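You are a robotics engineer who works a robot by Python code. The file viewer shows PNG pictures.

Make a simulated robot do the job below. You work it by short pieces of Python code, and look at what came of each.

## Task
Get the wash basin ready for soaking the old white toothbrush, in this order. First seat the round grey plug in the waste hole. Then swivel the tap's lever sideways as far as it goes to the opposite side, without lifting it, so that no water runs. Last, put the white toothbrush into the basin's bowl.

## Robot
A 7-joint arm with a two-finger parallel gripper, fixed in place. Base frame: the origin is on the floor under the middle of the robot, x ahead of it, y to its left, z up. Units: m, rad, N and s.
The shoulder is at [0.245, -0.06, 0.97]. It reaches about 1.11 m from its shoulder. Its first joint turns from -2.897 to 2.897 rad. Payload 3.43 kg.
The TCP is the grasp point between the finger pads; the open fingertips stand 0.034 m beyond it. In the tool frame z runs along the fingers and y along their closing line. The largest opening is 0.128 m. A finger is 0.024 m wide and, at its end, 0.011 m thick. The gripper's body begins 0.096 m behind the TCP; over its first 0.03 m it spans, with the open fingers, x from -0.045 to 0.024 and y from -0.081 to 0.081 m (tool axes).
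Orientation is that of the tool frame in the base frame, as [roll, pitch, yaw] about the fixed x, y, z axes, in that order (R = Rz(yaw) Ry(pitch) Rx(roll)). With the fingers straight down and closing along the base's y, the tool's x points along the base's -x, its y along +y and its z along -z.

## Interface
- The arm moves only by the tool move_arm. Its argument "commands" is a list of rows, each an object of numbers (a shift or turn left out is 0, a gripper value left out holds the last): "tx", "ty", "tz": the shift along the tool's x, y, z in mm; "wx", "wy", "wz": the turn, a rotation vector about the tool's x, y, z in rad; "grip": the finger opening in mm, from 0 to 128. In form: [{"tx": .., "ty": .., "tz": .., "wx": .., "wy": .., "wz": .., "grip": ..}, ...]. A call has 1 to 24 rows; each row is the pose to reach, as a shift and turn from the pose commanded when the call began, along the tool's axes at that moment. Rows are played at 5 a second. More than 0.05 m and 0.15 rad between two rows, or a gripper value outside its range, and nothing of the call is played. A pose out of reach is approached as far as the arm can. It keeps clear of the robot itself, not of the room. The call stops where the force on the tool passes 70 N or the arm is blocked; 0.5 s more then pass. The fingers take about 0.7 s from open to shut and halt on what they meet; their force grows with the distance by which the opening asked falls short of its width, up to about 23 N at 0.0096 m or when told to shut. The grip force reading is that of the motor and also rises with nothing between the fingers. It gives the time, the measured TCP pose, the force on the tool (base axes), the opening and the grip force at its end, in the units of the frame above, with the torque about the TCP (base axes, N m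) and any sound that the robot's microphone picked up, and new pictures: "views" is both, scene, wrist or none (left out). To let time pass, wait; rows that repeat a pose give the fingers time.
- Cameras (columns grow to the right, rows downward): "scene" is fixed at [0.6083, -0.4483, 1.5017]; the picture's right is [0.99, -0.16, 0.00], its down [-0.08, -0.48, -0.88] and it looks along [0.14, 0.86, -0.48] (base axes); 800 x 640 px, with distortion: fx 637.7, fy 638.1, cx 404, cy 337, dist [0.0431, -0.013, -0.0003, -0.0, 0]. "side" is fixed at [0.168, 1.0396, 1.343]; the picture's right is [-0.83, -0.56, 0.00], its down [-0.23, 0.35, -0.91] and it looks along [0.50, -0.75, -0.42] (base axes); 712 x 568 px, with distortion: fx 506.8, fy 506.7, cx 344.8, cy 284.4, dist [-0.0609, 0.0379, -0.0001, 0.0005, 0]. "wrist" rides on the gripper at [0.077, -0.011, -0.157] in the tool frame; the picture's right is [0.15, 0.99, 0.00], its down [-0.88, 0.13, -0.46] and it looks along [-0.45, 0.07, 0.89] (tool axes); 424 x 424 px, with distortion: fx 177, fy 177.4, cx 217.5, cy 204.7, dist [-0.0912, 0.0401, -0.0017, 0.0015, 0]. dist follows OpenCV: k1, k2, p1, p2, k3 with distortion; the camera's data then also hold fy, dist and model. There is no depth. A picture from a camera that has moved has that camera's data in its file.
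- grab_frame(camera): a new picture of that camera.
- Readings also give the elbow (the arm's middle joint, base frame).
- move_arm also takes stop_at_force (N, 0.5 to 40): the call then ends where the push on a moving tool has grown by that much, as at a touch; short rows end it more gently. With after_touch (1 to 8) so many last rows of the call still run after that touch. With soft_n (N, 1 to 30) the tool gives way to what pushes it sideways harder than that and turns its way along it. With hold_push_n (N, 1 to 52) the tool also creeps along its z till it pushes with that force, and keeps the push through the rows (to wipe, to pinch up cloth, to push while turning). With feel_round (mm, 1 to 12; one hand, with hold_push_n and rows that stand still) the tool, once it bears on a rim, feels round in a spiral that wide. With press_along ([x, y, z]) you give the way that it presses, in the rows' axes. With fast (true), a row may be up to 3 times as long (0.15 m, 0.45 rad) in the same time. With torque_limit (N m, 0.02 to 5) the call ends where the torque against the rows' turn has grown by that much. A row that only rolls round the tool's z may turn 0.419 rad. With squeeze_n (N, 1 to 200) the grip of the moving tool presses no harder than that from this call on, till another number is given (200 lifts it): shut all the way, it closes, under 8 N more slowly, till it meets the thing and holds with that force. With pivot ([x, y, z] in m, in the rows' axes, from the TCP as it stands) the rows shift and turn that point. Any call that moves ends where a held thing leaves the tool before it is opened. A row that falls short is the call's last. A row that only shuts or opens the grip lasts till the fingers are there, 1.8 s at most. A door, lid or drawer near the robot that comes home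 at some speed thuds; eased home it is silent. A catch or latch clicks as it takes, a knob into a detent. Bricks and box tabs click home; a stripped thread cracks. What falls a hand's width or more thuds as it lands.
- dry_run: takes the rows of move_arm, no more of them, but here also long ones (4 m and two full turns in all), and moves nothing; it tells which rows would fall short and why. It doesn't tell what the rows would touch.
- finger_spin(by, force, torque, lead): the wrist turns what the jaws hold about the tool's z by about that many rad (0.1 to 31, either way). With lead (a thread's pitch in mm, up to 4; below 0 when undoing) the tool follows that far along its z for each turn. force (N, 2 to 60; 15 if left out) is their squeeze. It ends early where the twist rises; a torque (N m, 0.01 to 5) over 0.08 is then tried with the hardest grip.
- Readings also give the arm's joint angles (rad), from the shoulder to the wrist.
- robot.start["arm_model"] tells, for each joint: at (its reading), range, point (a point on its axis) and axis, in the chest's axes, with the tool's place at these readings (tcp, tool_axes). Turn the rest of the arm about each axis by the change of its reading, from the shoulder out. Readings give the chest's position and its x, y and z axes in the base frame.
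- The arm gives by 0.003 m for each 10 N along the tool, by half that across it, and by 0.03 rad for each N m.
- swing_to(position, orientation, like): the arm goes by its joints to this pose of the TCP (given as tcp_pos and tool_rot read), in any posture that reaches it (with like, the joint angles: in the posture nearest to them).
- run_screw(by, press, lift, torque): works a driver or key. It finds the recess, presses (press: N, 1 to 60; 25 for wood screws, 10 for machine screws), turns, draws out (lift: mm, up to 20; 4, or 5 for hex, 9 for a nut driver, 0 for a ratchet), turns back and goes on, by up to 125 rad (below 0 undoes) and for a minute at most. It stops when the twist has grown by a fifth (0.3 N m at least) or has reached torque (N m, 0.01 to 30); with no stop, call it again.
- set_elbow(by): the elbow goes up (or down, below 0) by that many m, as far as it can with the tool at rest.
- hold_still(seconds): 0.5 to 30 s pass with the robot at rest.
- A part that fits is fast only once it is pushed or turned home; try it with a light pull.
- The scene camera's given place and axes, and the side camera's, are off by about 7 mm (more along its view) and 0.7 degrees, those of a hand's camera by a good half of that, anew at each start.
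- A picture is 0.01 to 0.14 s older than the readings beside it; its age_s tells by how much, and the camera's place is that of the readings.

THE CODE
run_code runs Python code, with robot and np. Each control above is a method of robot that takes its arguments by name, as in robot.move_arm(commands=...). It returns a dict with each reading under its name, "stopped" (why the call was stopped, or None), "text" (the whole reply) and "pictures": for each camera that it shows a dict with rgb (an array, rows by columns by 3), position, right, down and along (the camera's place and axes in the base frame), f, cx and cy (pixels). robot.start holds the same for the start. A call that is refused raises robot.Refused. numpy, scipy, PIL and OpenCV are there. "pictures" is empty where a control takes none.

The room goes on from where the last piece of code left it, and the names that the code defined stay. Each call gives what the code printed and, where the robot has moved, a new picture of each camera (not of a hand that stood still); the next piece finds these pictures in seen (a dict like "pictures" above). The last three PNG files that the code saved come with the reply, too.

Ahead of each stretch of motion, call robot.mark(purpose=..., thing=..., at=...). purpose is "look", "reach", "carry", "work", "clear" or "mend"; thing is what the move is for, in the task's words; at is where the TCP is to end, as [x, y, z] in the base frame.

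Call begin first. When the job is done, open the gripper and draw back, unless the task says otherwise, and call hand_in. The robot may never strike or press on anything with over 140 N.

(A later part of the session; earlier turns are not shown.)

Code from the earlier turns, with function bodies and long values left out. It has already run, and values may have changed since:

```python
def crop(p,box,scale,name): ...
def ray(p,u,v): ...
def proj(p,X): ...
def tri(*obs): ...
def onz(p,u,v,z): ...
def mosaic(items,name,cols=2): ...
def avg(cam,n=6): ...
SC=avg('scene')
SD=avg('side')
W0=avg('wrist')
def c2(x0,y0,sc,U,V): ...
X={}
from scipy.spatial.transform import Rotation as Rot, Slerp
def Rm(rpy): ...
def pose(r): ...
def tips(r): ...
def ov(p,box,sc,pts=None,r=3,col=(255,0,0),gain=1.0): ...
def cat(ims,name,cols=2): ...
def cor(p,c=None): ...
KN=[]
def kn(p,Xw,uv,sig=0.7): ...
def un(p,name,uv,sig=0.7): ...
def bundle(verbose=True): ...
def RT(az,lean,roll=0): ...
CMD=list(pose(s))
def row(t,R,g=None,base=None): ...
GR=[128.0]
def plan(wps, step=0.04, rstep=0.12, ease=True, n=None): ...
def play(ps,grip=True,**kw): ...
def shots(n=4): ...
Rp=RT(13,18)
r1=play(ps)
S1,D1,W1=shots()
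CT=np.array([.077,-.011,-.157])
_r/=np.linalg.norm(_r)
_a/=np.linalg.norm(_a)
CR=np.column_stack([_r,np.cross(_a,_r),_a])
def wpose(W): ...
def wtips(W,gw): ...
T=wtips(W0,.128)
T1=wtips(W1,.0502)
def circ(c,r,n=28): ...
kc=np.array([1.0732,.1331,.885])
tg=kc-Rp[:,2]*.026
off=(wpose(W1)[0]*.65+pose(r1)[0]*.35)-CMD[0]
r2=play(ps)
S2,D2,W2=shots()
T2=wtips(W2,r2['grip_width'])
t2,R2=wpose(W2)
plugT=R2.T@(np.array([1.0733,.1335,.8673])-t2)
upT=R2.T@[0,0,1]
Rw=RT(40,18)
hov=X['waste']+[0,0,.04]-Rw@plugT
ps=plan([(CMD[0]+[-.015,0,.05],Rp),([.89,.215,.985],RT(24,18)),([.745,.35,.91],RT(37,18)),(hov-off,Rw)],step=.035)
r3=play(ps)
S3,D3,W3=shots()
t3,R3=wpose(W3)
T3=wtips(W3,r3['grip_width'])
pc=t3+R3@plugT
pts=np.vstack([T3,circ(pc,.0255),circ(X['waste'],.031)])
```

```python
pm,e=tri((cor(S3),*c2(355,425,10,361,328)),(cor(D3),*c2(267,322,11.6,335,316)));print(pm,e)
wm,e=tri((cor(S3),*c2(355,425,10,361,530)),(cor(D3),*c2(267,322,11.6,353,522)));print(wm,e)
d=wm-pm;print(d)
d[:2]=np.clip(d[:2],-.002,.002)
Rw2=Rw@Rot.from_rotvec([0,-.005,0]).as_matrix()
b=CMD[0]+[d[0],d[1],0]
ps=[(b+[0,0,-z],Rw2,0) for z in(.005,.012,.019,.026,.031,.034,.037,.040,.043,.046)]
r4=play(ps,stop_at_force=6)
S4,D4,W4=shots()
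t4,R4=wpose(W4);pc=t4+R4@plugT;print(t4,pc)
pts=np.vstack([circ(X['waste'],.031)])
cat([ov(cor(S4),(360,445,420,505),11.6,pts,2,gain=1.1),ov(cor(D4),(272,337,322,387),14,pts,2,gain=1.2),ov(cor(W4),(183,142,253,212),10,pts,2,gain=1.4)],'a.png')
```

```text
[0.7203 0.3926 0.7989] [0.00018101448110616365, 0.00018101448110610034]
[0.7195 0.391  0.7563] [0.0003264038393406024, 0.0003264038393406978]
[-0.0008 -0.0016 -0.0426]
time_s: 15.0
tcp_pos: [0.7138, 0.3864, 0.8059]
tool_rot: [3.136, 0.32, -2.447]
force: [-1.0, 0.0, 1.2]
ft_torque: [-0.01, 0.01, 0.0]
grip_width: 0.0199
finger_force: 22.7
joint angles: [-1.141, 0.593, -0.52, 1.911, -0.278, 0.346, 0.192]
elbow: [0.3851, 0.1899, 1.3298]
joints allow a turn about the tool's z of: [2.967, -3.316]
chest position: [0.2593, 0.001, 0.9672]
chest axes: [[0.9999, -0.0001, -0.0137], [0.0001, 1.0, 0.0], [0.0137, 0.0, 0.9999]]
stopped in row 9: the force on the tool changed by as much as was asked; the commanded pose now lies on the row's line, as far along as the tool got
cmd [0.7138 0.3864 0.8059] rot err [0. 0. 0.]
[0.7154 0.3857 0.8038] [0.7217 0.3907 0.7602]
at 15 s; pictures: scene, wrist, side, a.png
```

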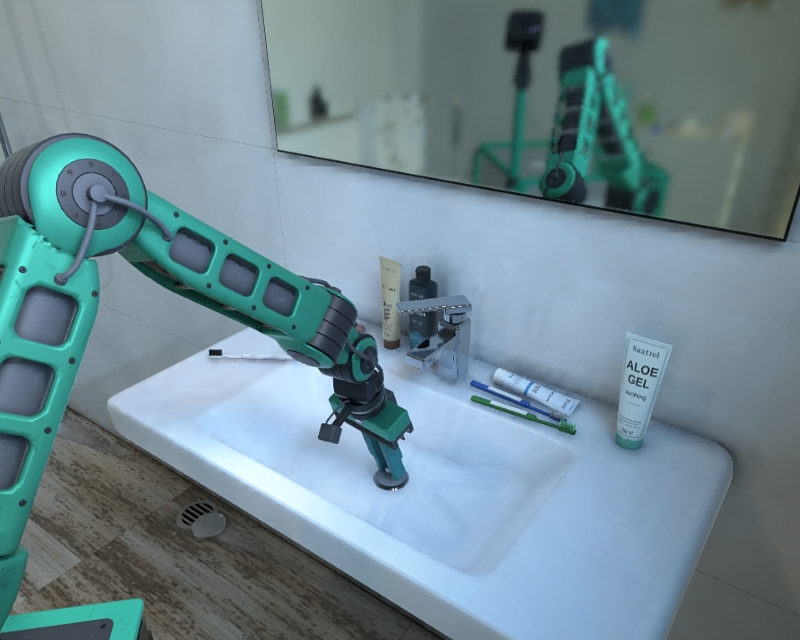

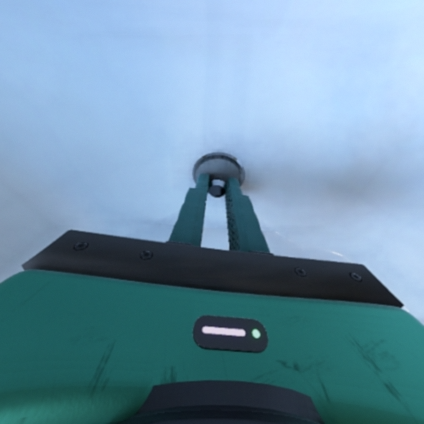

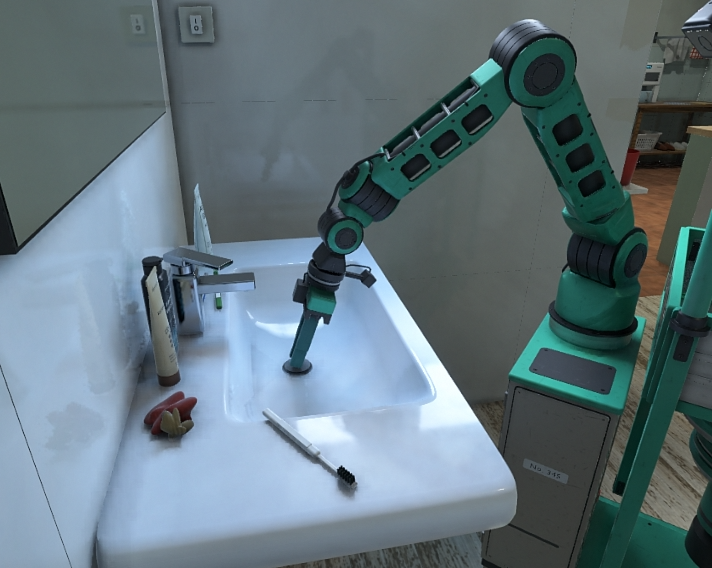

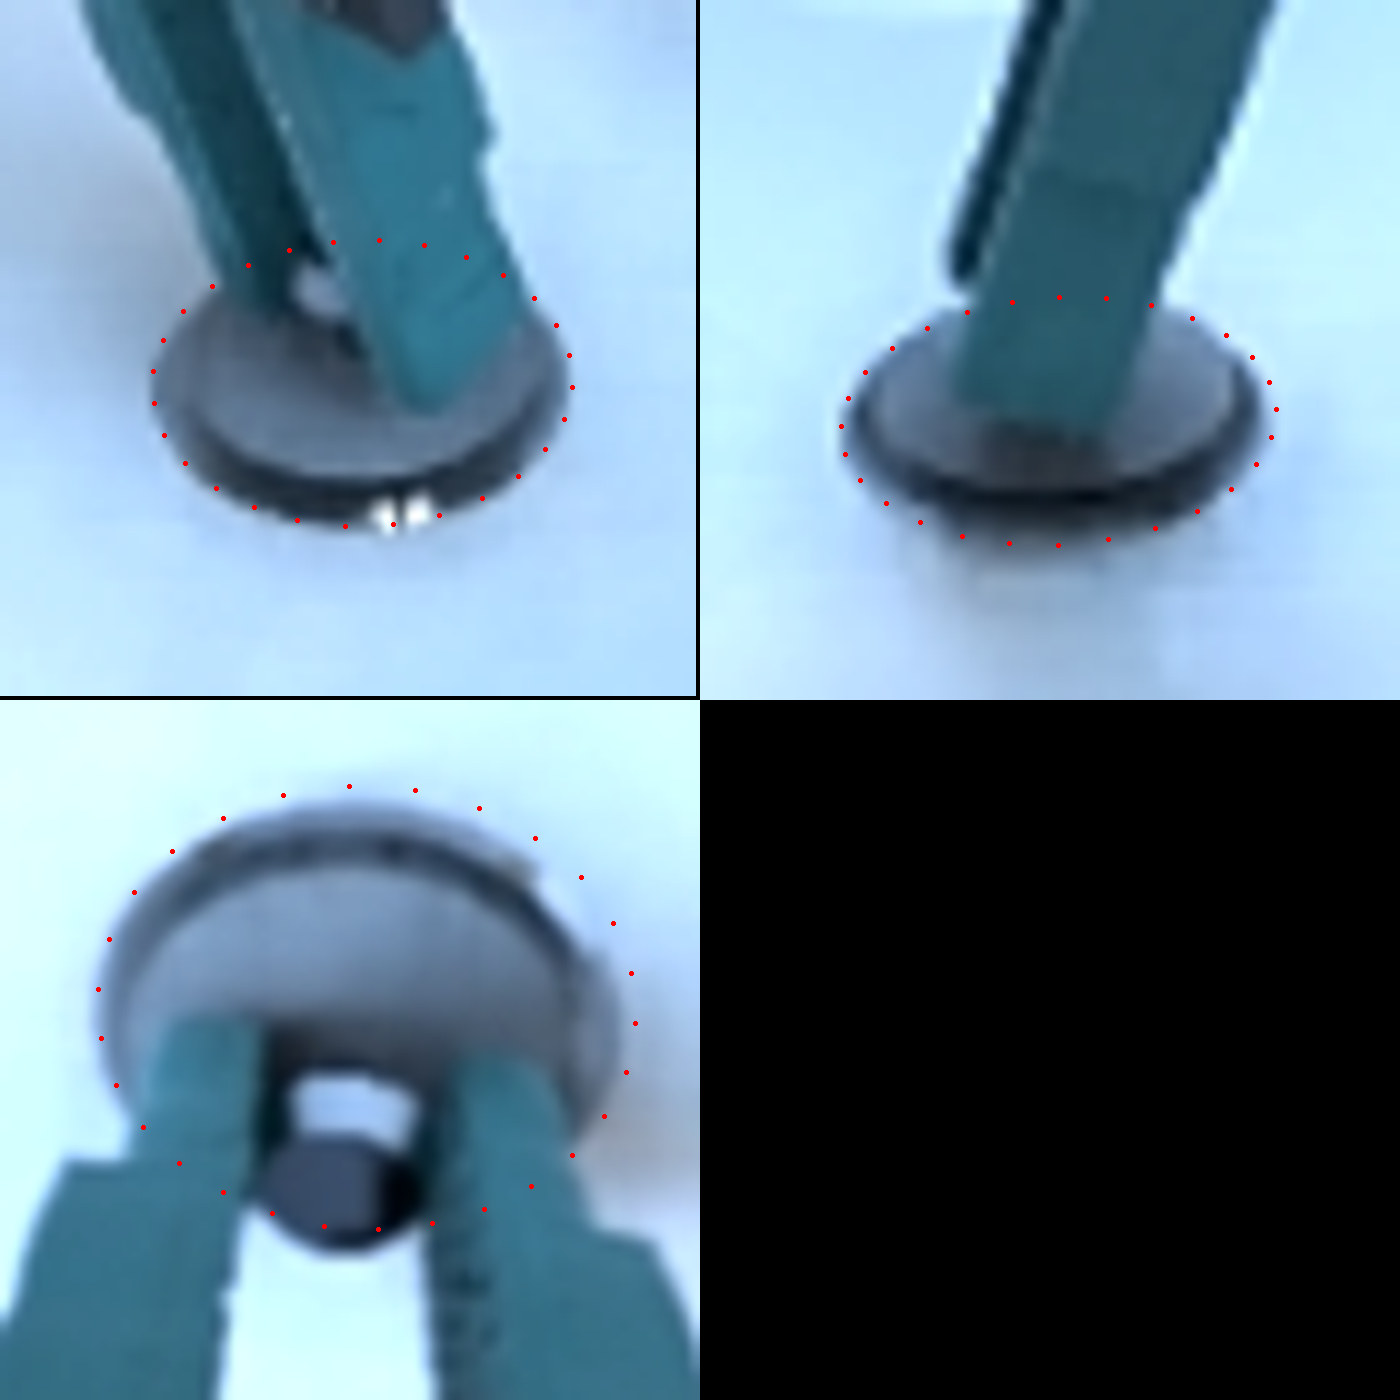

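```python
CMD[:]=[np.array([b[0],b[1],0.802]),Rw2]
robot.mark(purpose='work',thing='round grey plug',at=(CMD[0]-[0,0,.002]).tolist())
dn=(Rw2.T@[0,0,-1]).tolist()
r5=robot.move_arm(commands=[{},{},{}],hold_push_n=15,feel_round=3,press_along=dn);print(r5['text'])
S5,D5,W5=shots()
t5,R5=wpose(W5);pc=t5+R5@plugT;print(t5,pc)
cat([ov(cor(S5),(360,445,420,505),11.6,pts,2,gain=1.1),ov(cor(D5),(272,337,322,387),14,pts,2,gain=1.2),ov(cor(W5),(183,142,253,212),10,pts,2,gain=1.4)],'a.png')
```

```text
time_s: 32.0
tcp_pos: [0.7165, 0.384, 0.8046]
tool_rot: [3.139, 0.326, -2.453]
force: [-0.1, 2.8, 5.7]
mean force: [-0.19, -0.05, 7.53]
ft_torque: [0.15, 0.01, -0.02]
grip_width: 0.0199
finger_force: 23.1
joint angles: [-1.11, 0.585, -0.476, 1.916, -0.243, 0.337, 0.182]
elbow: [0.3873, 0.1822, 1.3318]
joints allow a turn about the tool's z of: [2.967, -3.316]
the tool went since the first touch: [0.0027, -0.0023, 0.0]
chest position: [0.2591, 0.001, 0.9672]
chest axes: [[0.9999, 0.0, -0.0135], [0.0, 1.0, -0.0001], [0.0135, 0.0001, 0.9999]]
[0.7181 0.3841 0.8035] [0.7248 0.3893 0.76  ]
at 32 s; pictures: scene, wrist, side, a.png
```

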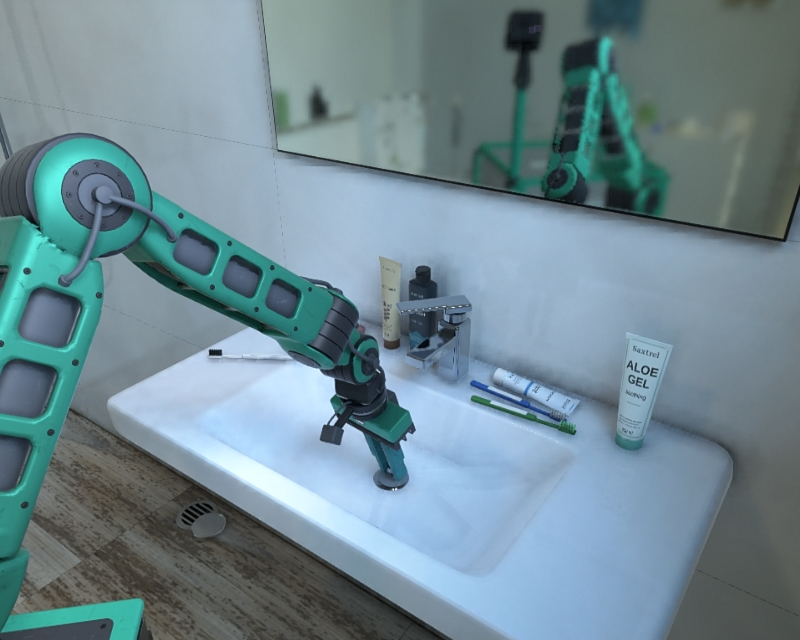

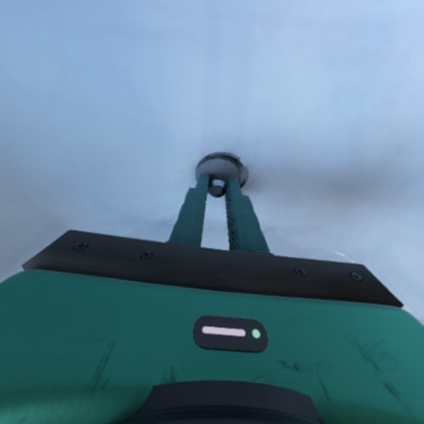

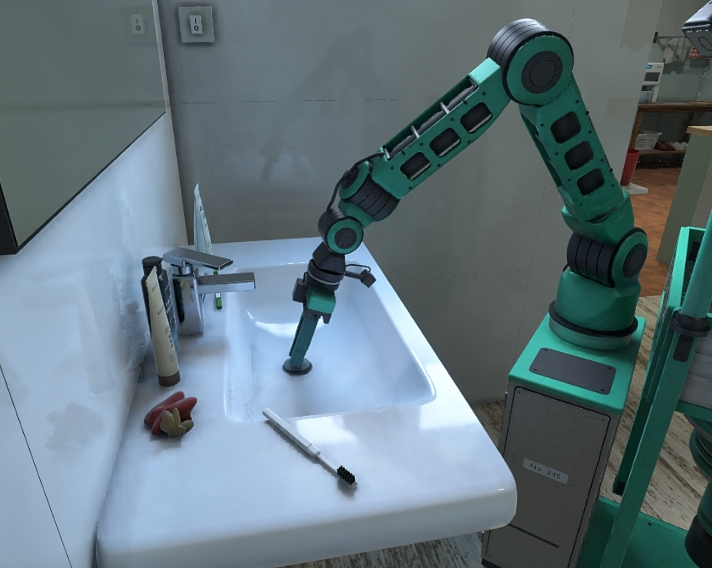

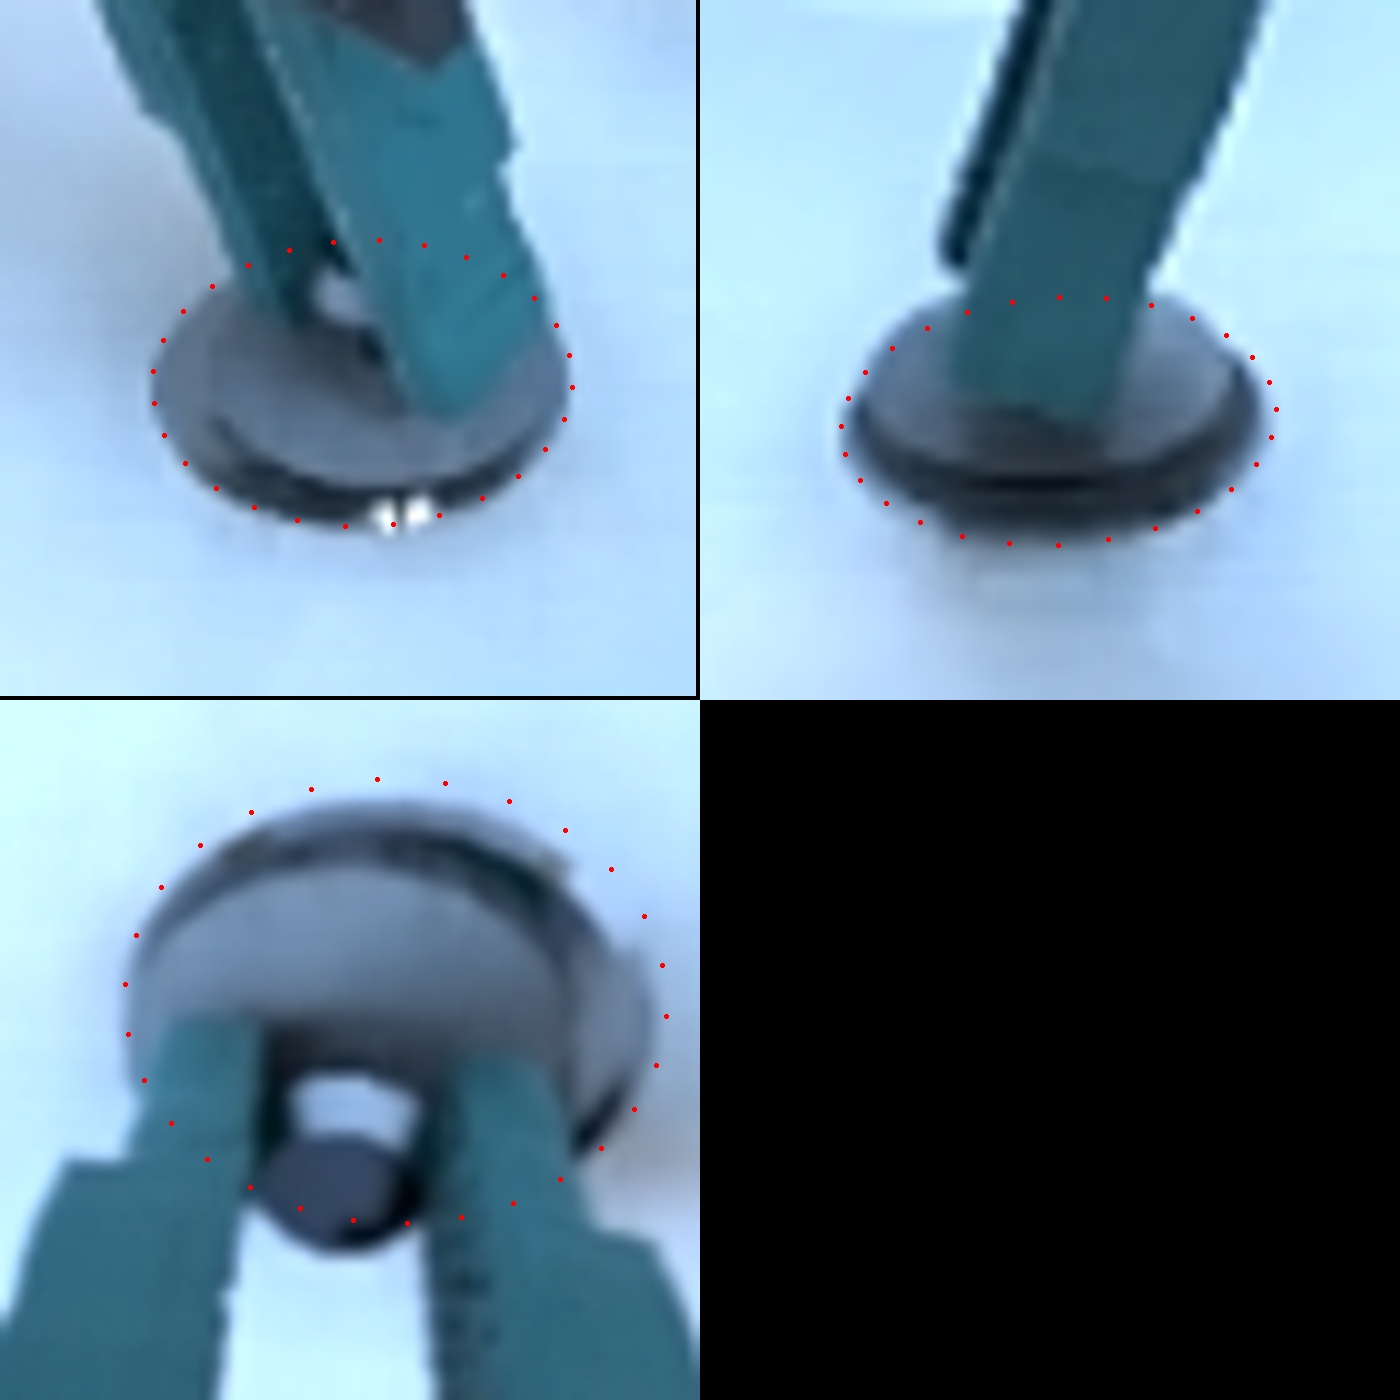

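```python
def rel(dw,g=None):
    d=CMD[1].T@np.array(dw)*1000;r=dict(tx=float(d[0]),ty=float(d[1]),tz=float(d[2]))
    if g is not None:r['grip']=g
    return r
robot.mark(purpose='work',thing='round grey plug',at=[.7148,.386,.803])
sh=np.array([-.0030,.0026,0])
r6=robot.move_arm(commands=[rel(sh*.4+[0,0,.0012]),rel(sh+[0,0,.0012]),rel(sh+[0,0,0]),rel(sh+[0,0,-.002]),rel(sh+[0,0,-.004])]);print(r6['text'])
S6,D6,W6=shots()
t6,R6=wpose(W6);pc=t6+R6@plugT;print(t6,pc)
cat([ov(cor(S6),(360,445,420,505),11.6,pts,2,gain=1.1),ov(cor(D6),(272,337,322,387),14,pts,2,gain=1.2),ov(cor(W6),(183,142,253,212),10,pts,2,gain=1.4)],'a.png')
```

```text
time_s: 33.2
tcp_pos: [0.7163, 0.3853, 0.8047]
tool_rot: [-3.136, 0.328, -2.447]
force: [3.1, -3.0, 18.0]
ft_torque: [0.15, -0.13, 0.0]
grip_width: 0.0199
finger_force: 22.8
joint angles: [-1.115, 0.585, -0.475, 1.918, -0.236, 0.335, 0.176]
elbow: [0.3871, 0.1847, 1.3283]
joints allow a turn about the tool's z of: [2.967, -3.316]
chest position: [0.2589, 0.0007, 0.9673]
chest axes: [[0.9999, 0.0, -0.0132], [0.0, 1.0, 0.0003], [0.0132, -0.0003, 0.9999]]
[0.7165 0.3834 0.8038] [0.7233 0.3884 0.7602]
at 33 s; pictures: scene, wrist, side, a.png
```

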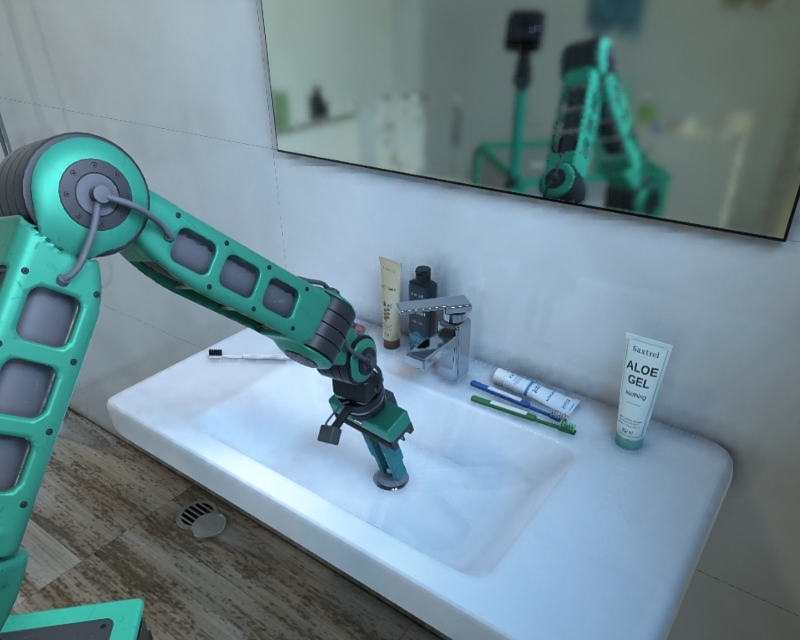

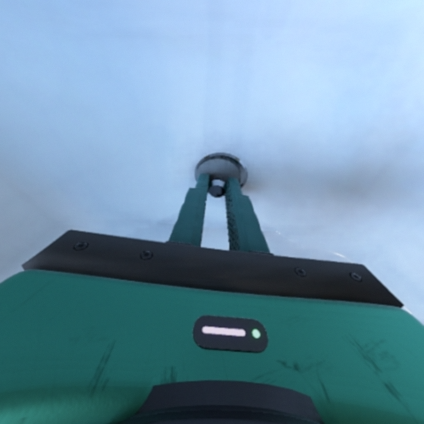

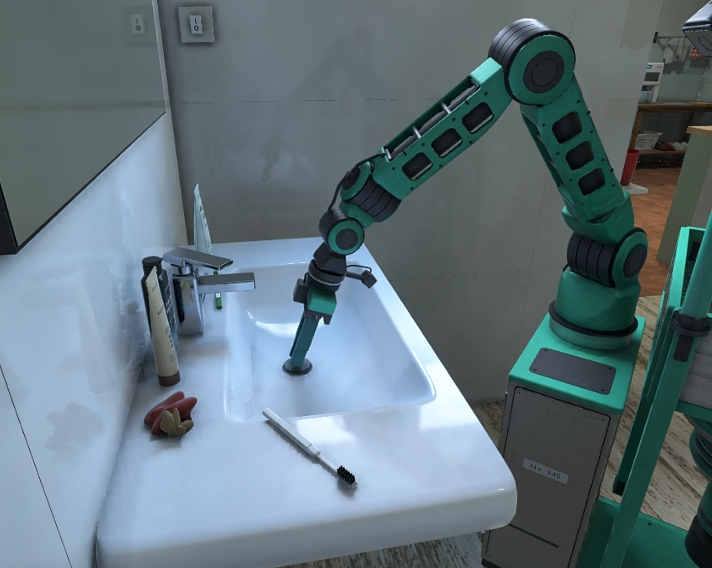

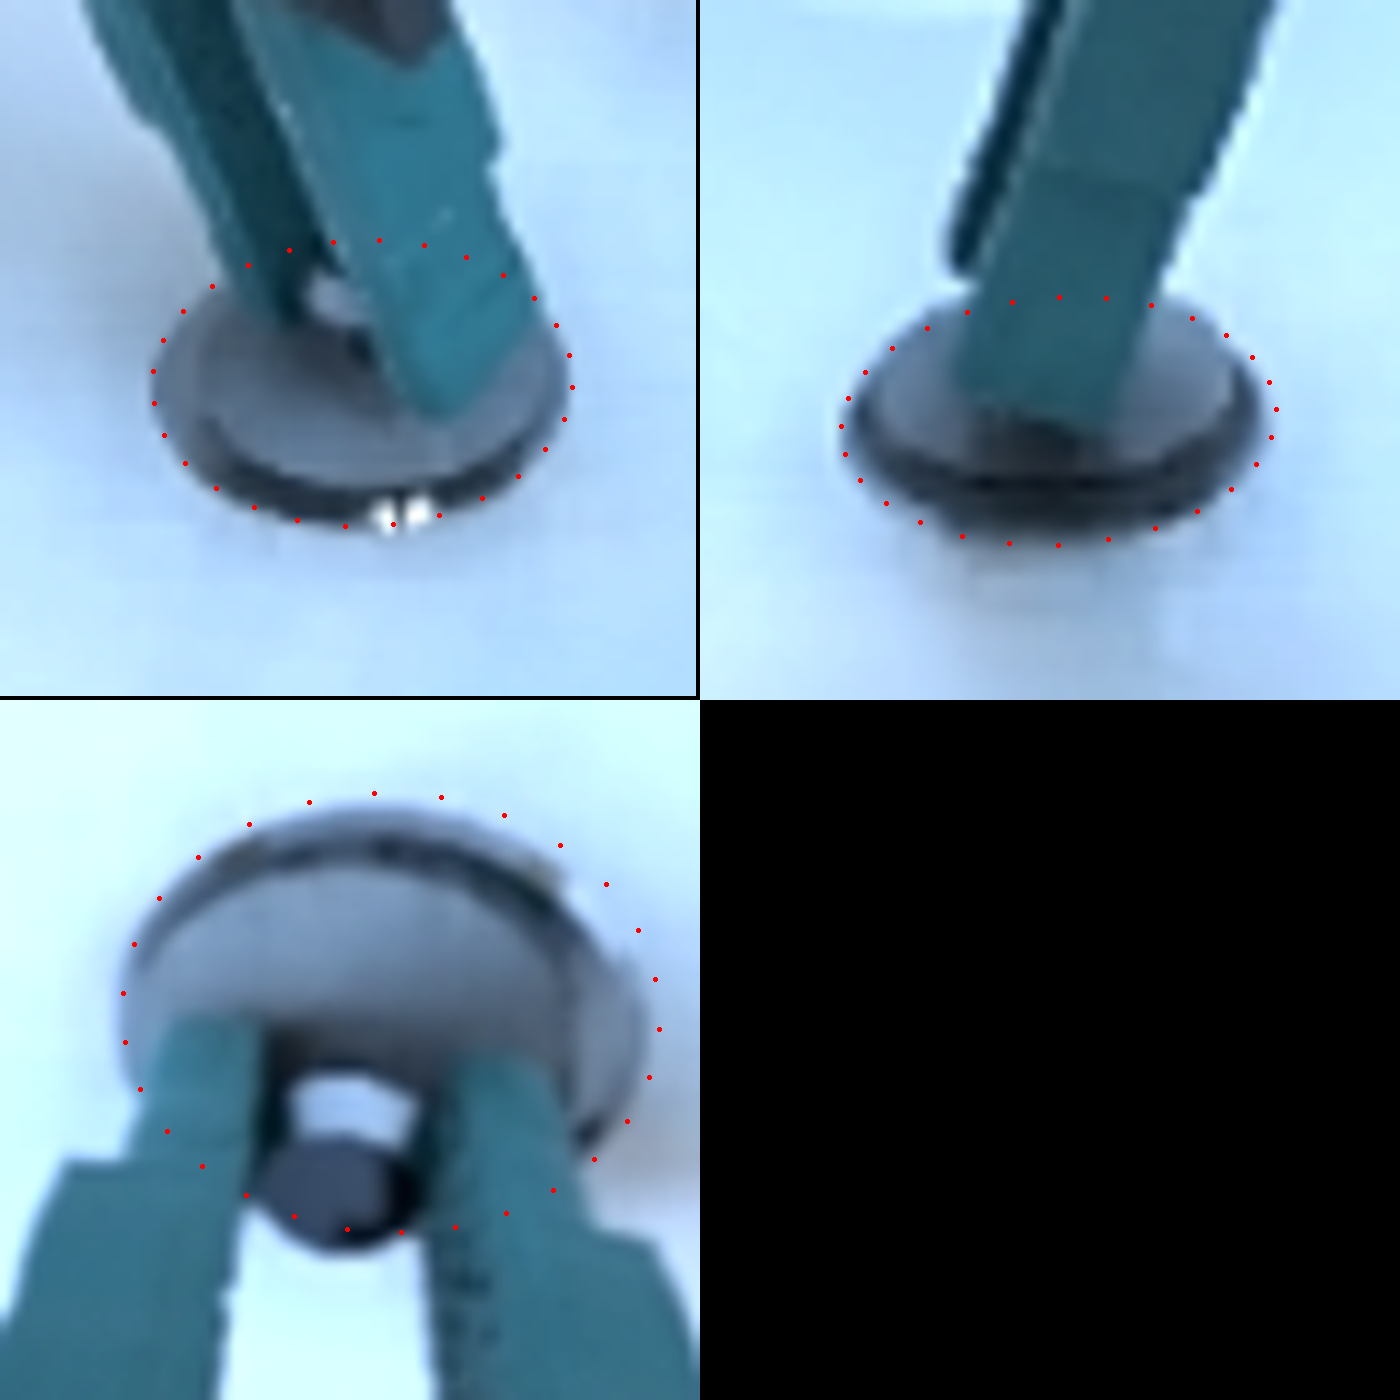

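```python
r7=robot.move_arm(commands=[rel([0,0,.003]),rel([0,0,.0055]),rel([0,0,.007])]);print(r7['text'])
S7,D7,W7=shots()
t7,R7=wpose(W7);pc=t7+R7@plugT;print(t7,pc)
cat([ov(cor(S7),(360,445,420,505),11.6,pts,2,gain=1.1),ov(cor(D7),(272,337,322,387),14,pts,2,gain=1.2),ov(cor(W7),(183,142,253,212),10,pts,2,gain=1.4)],'a.png')
```

```text
time_s: 34.1
tcp_pos: [0.7128, 0.3833, 0.8045]
tool_rot: [-3.137, 0.321, -2.446]
force: [0.8, -0.6, 1.0]
ft_torque: [0.03, -0.02, -0.02]
grip_width: 0.0199
finger_force: 23.1
joint angles: [-1.115, 0.581, -0.471, 1.916, -0.236, 0.347, 0.176]
elbow: [0.3877, 0.1859, 1.3315]
joints allow a turn about the tool's z of: [2.967, -3.316]
chest position: [0.2592, 0.001, 0.9672]
chest axes: [[0.9999, 0.0, -0.0137], [0.0, 1.0, 0.0], [0.0137, 0.0, 0.9999]]
[0.7149 0.3835 0.8048] [0.7214 0.3883 0.7612]
at 34 s; pictures: scene, wrist, side, a.png
```

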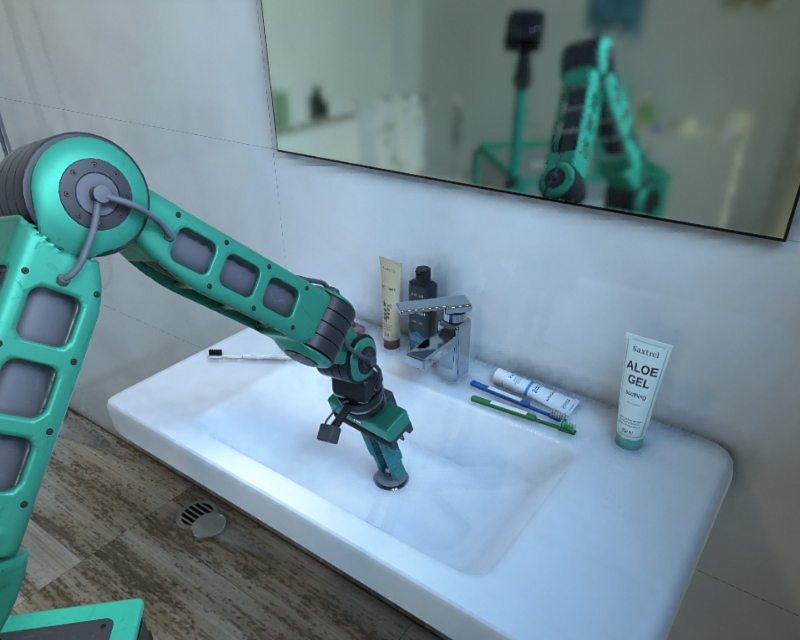

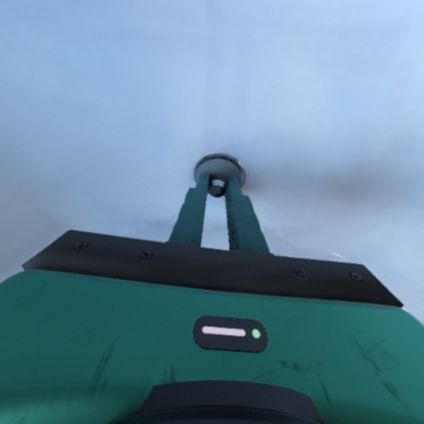

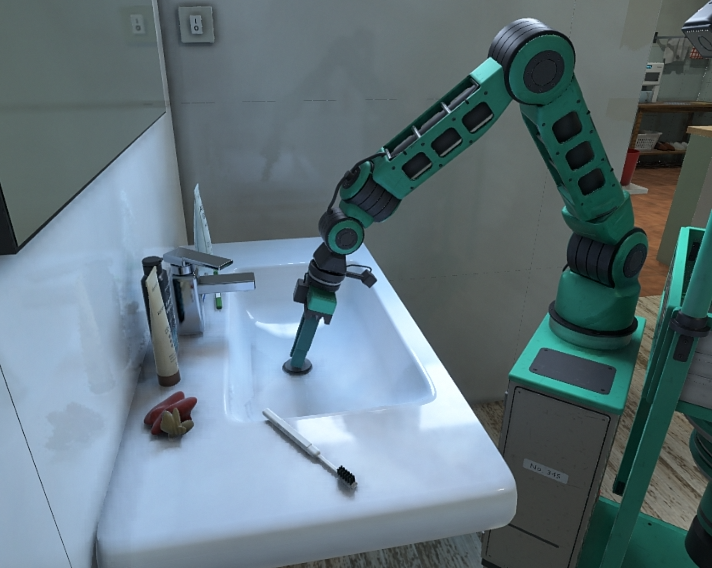

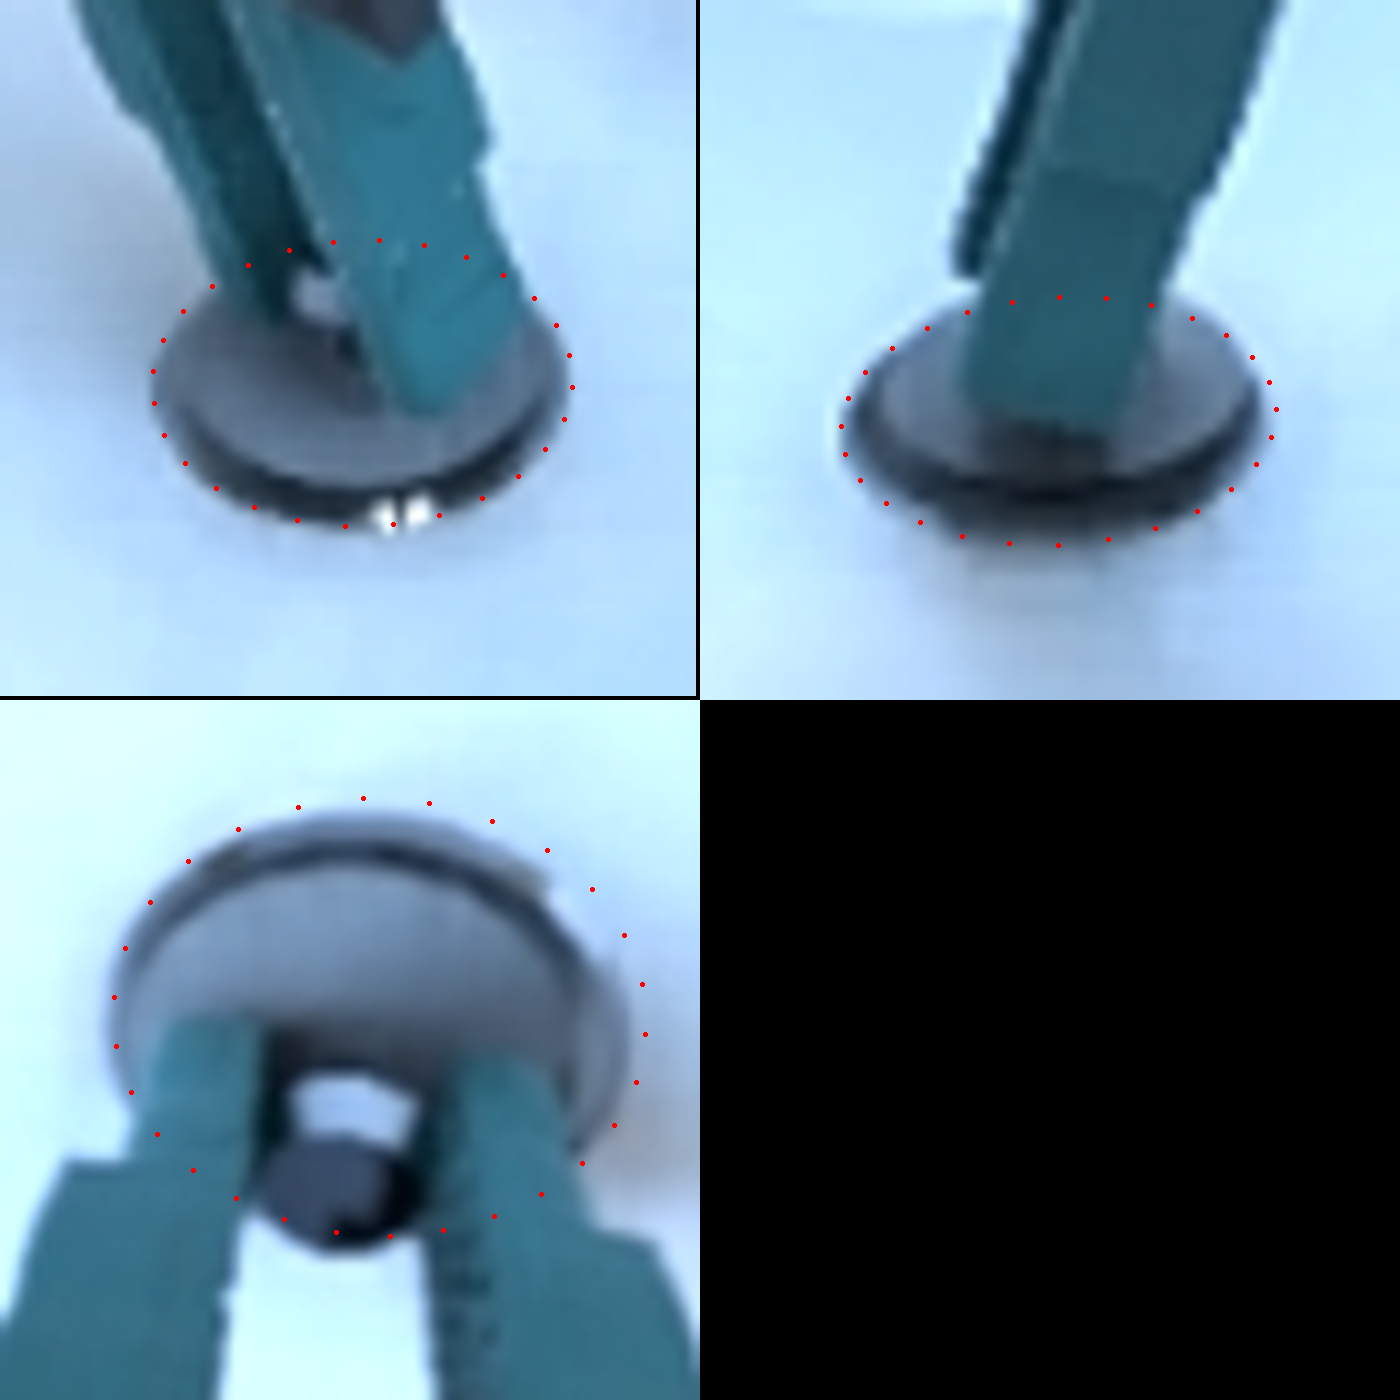

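```python
def stretch(p,box,sc,lo=None,hi=None,pts=None):
    a=np.asarray(p['rgb']).astype(float).mean(2);c=a[box[1]:box[3],box[0]:box[2]]
    lo=np.percentile(c,1) if lo is None else lo;hi=np.percentile(c,99.5) if hi is None else hi
    q=dict(p);q['rgb']=np.repeat(np.clip((a-lo)/(hi-lo)*255,0,255)[...,None],3,2);return ov(q,box,sc,pts,2)
SDm=dict(SD);SDm['rgb']=(SD['rgb']*.6+D1['rgb']*.4)
diff=dict(SD);diff['rgb']=np.clip(128+6*(SD['rgb'].astype(float)-D7['rgb']*SD['rgb'][250:256,270:290].mean()/D7['rgb'][250:256,270:290].mean()),0,255)
ax=np.array([[1.0733,.133,z] for z in(.889,.8673,.862,.835)])
wp=np.vstack([circ(X['waste']+[0,0,.001],.0215)])
cat([stretch(cor(diff),(232,226,272,266),16,40,200,ax),stretch(cor(SC),(370,457,412,499),15,30,150,wp),stretch(cor(SD),(277,347,317,387),16,40,110,wp),stretch(cor(W3),(192,130,246,184),12,15,70),stretch(cor(W7),(188,146,250,208),10,30,200),stretch(cor(D3),(277,335,317,375),16,20,200)],'a.png',3)
```

```text
at 34 s; pictures: a.png
```

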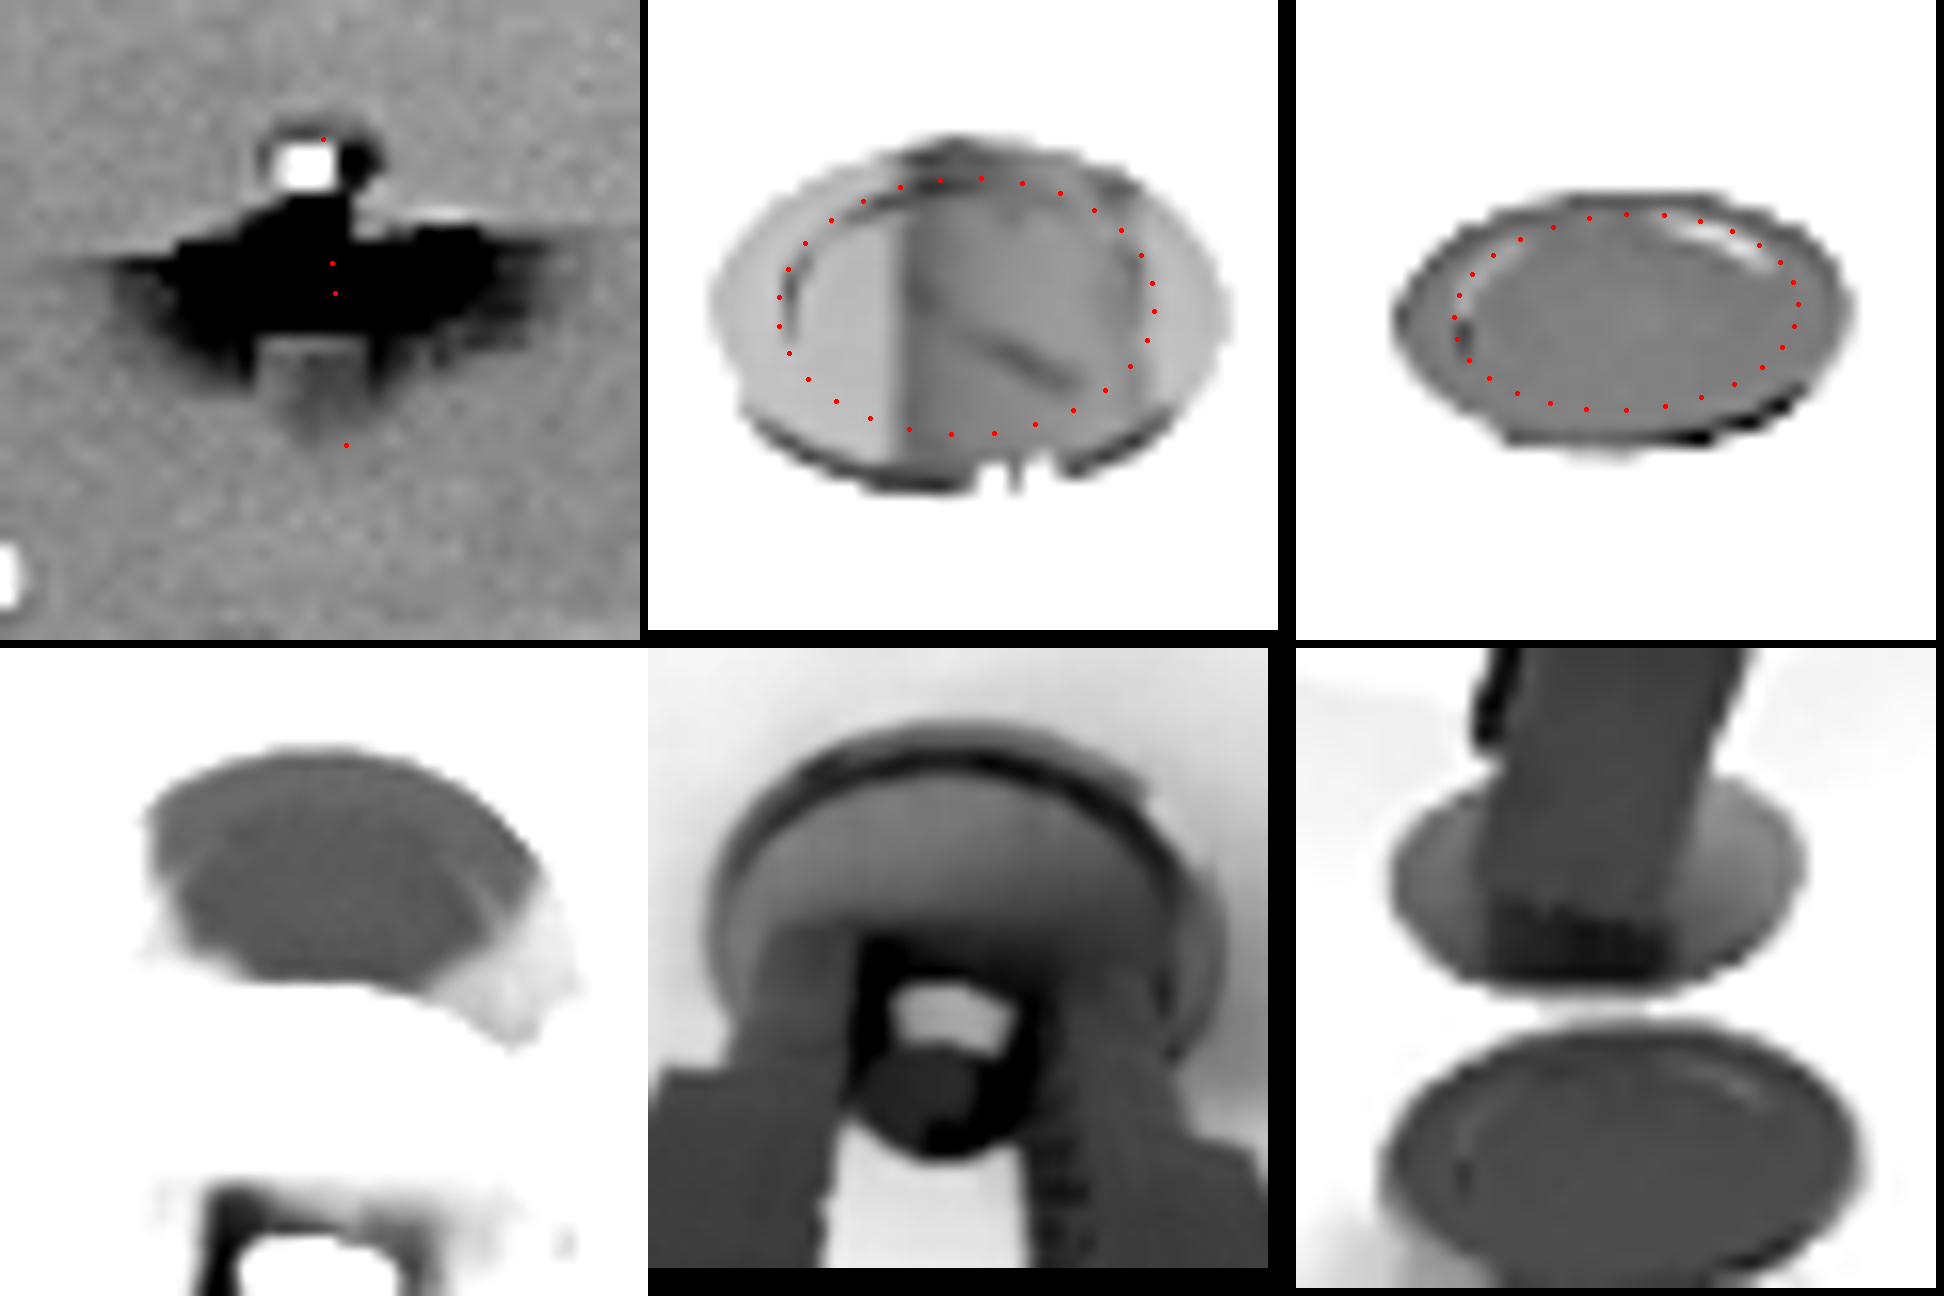

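```python
sh=np.array([.0006,.0018,0])
r8=robot.move_arm(commands=[rel(sh*.6+[0,0,.0012]),rel(sh+[0,0,.0012]),rel(sh),rel(sh+[0,0,-.002]),rel(sh+[0,0,-.004]),rel(sh+[0,0,-.006])]);print(r8['text'])
S8,D8,W8=shots()
t8,R8=wpose(W8);pc=t8+R8@plugT;print(t8,pc)
pts=np.vstack([circ(X['waste'],.0305),circ(X['waste']+[0,0,.003],.0255)])
cat([ov(cor(S8),(360,445,420,505),11.6,pts,2,gain=1.1),ov(cor(D8),(272,337,322,387),14,pts,2,gain=1.2),ov(cor(W8),(183,142,253,212),10,pts,2,gain=1.4)],'a.png')
```

```text
time_s: 35.5
tcp_pos: [0.7155, 0.3856, 0.8045]
tool_rot: [-3.141, 0.325, -2.445]
force: [-2.7, -2.9, 13.3]
ft_torque: [0.07, -0.01, -0.01]
grip_width: 0.0199
finger_force: 23.1
joint angles: [-1.112, 0.585, -0.469, 1.915, -0.237, 0.342, 0.176]
elbow: [0.3886, 0.1837, 1.3317]
joints allow a turn about the tool's z of: [2.967, -3.316]
chest position: [0.2589, 0.0008, 0.9673]
chest axes: [[0.9999, 0.0, -0.0133], [0.0, 1.0, 0.0002], [0.0133, -0.0002, 0.9999]]
[0.7165 0.3859 0.8034] [0.7231 0.3909 0.7599]
at 36 s; pictures: scene, wrist, side, a.png
```

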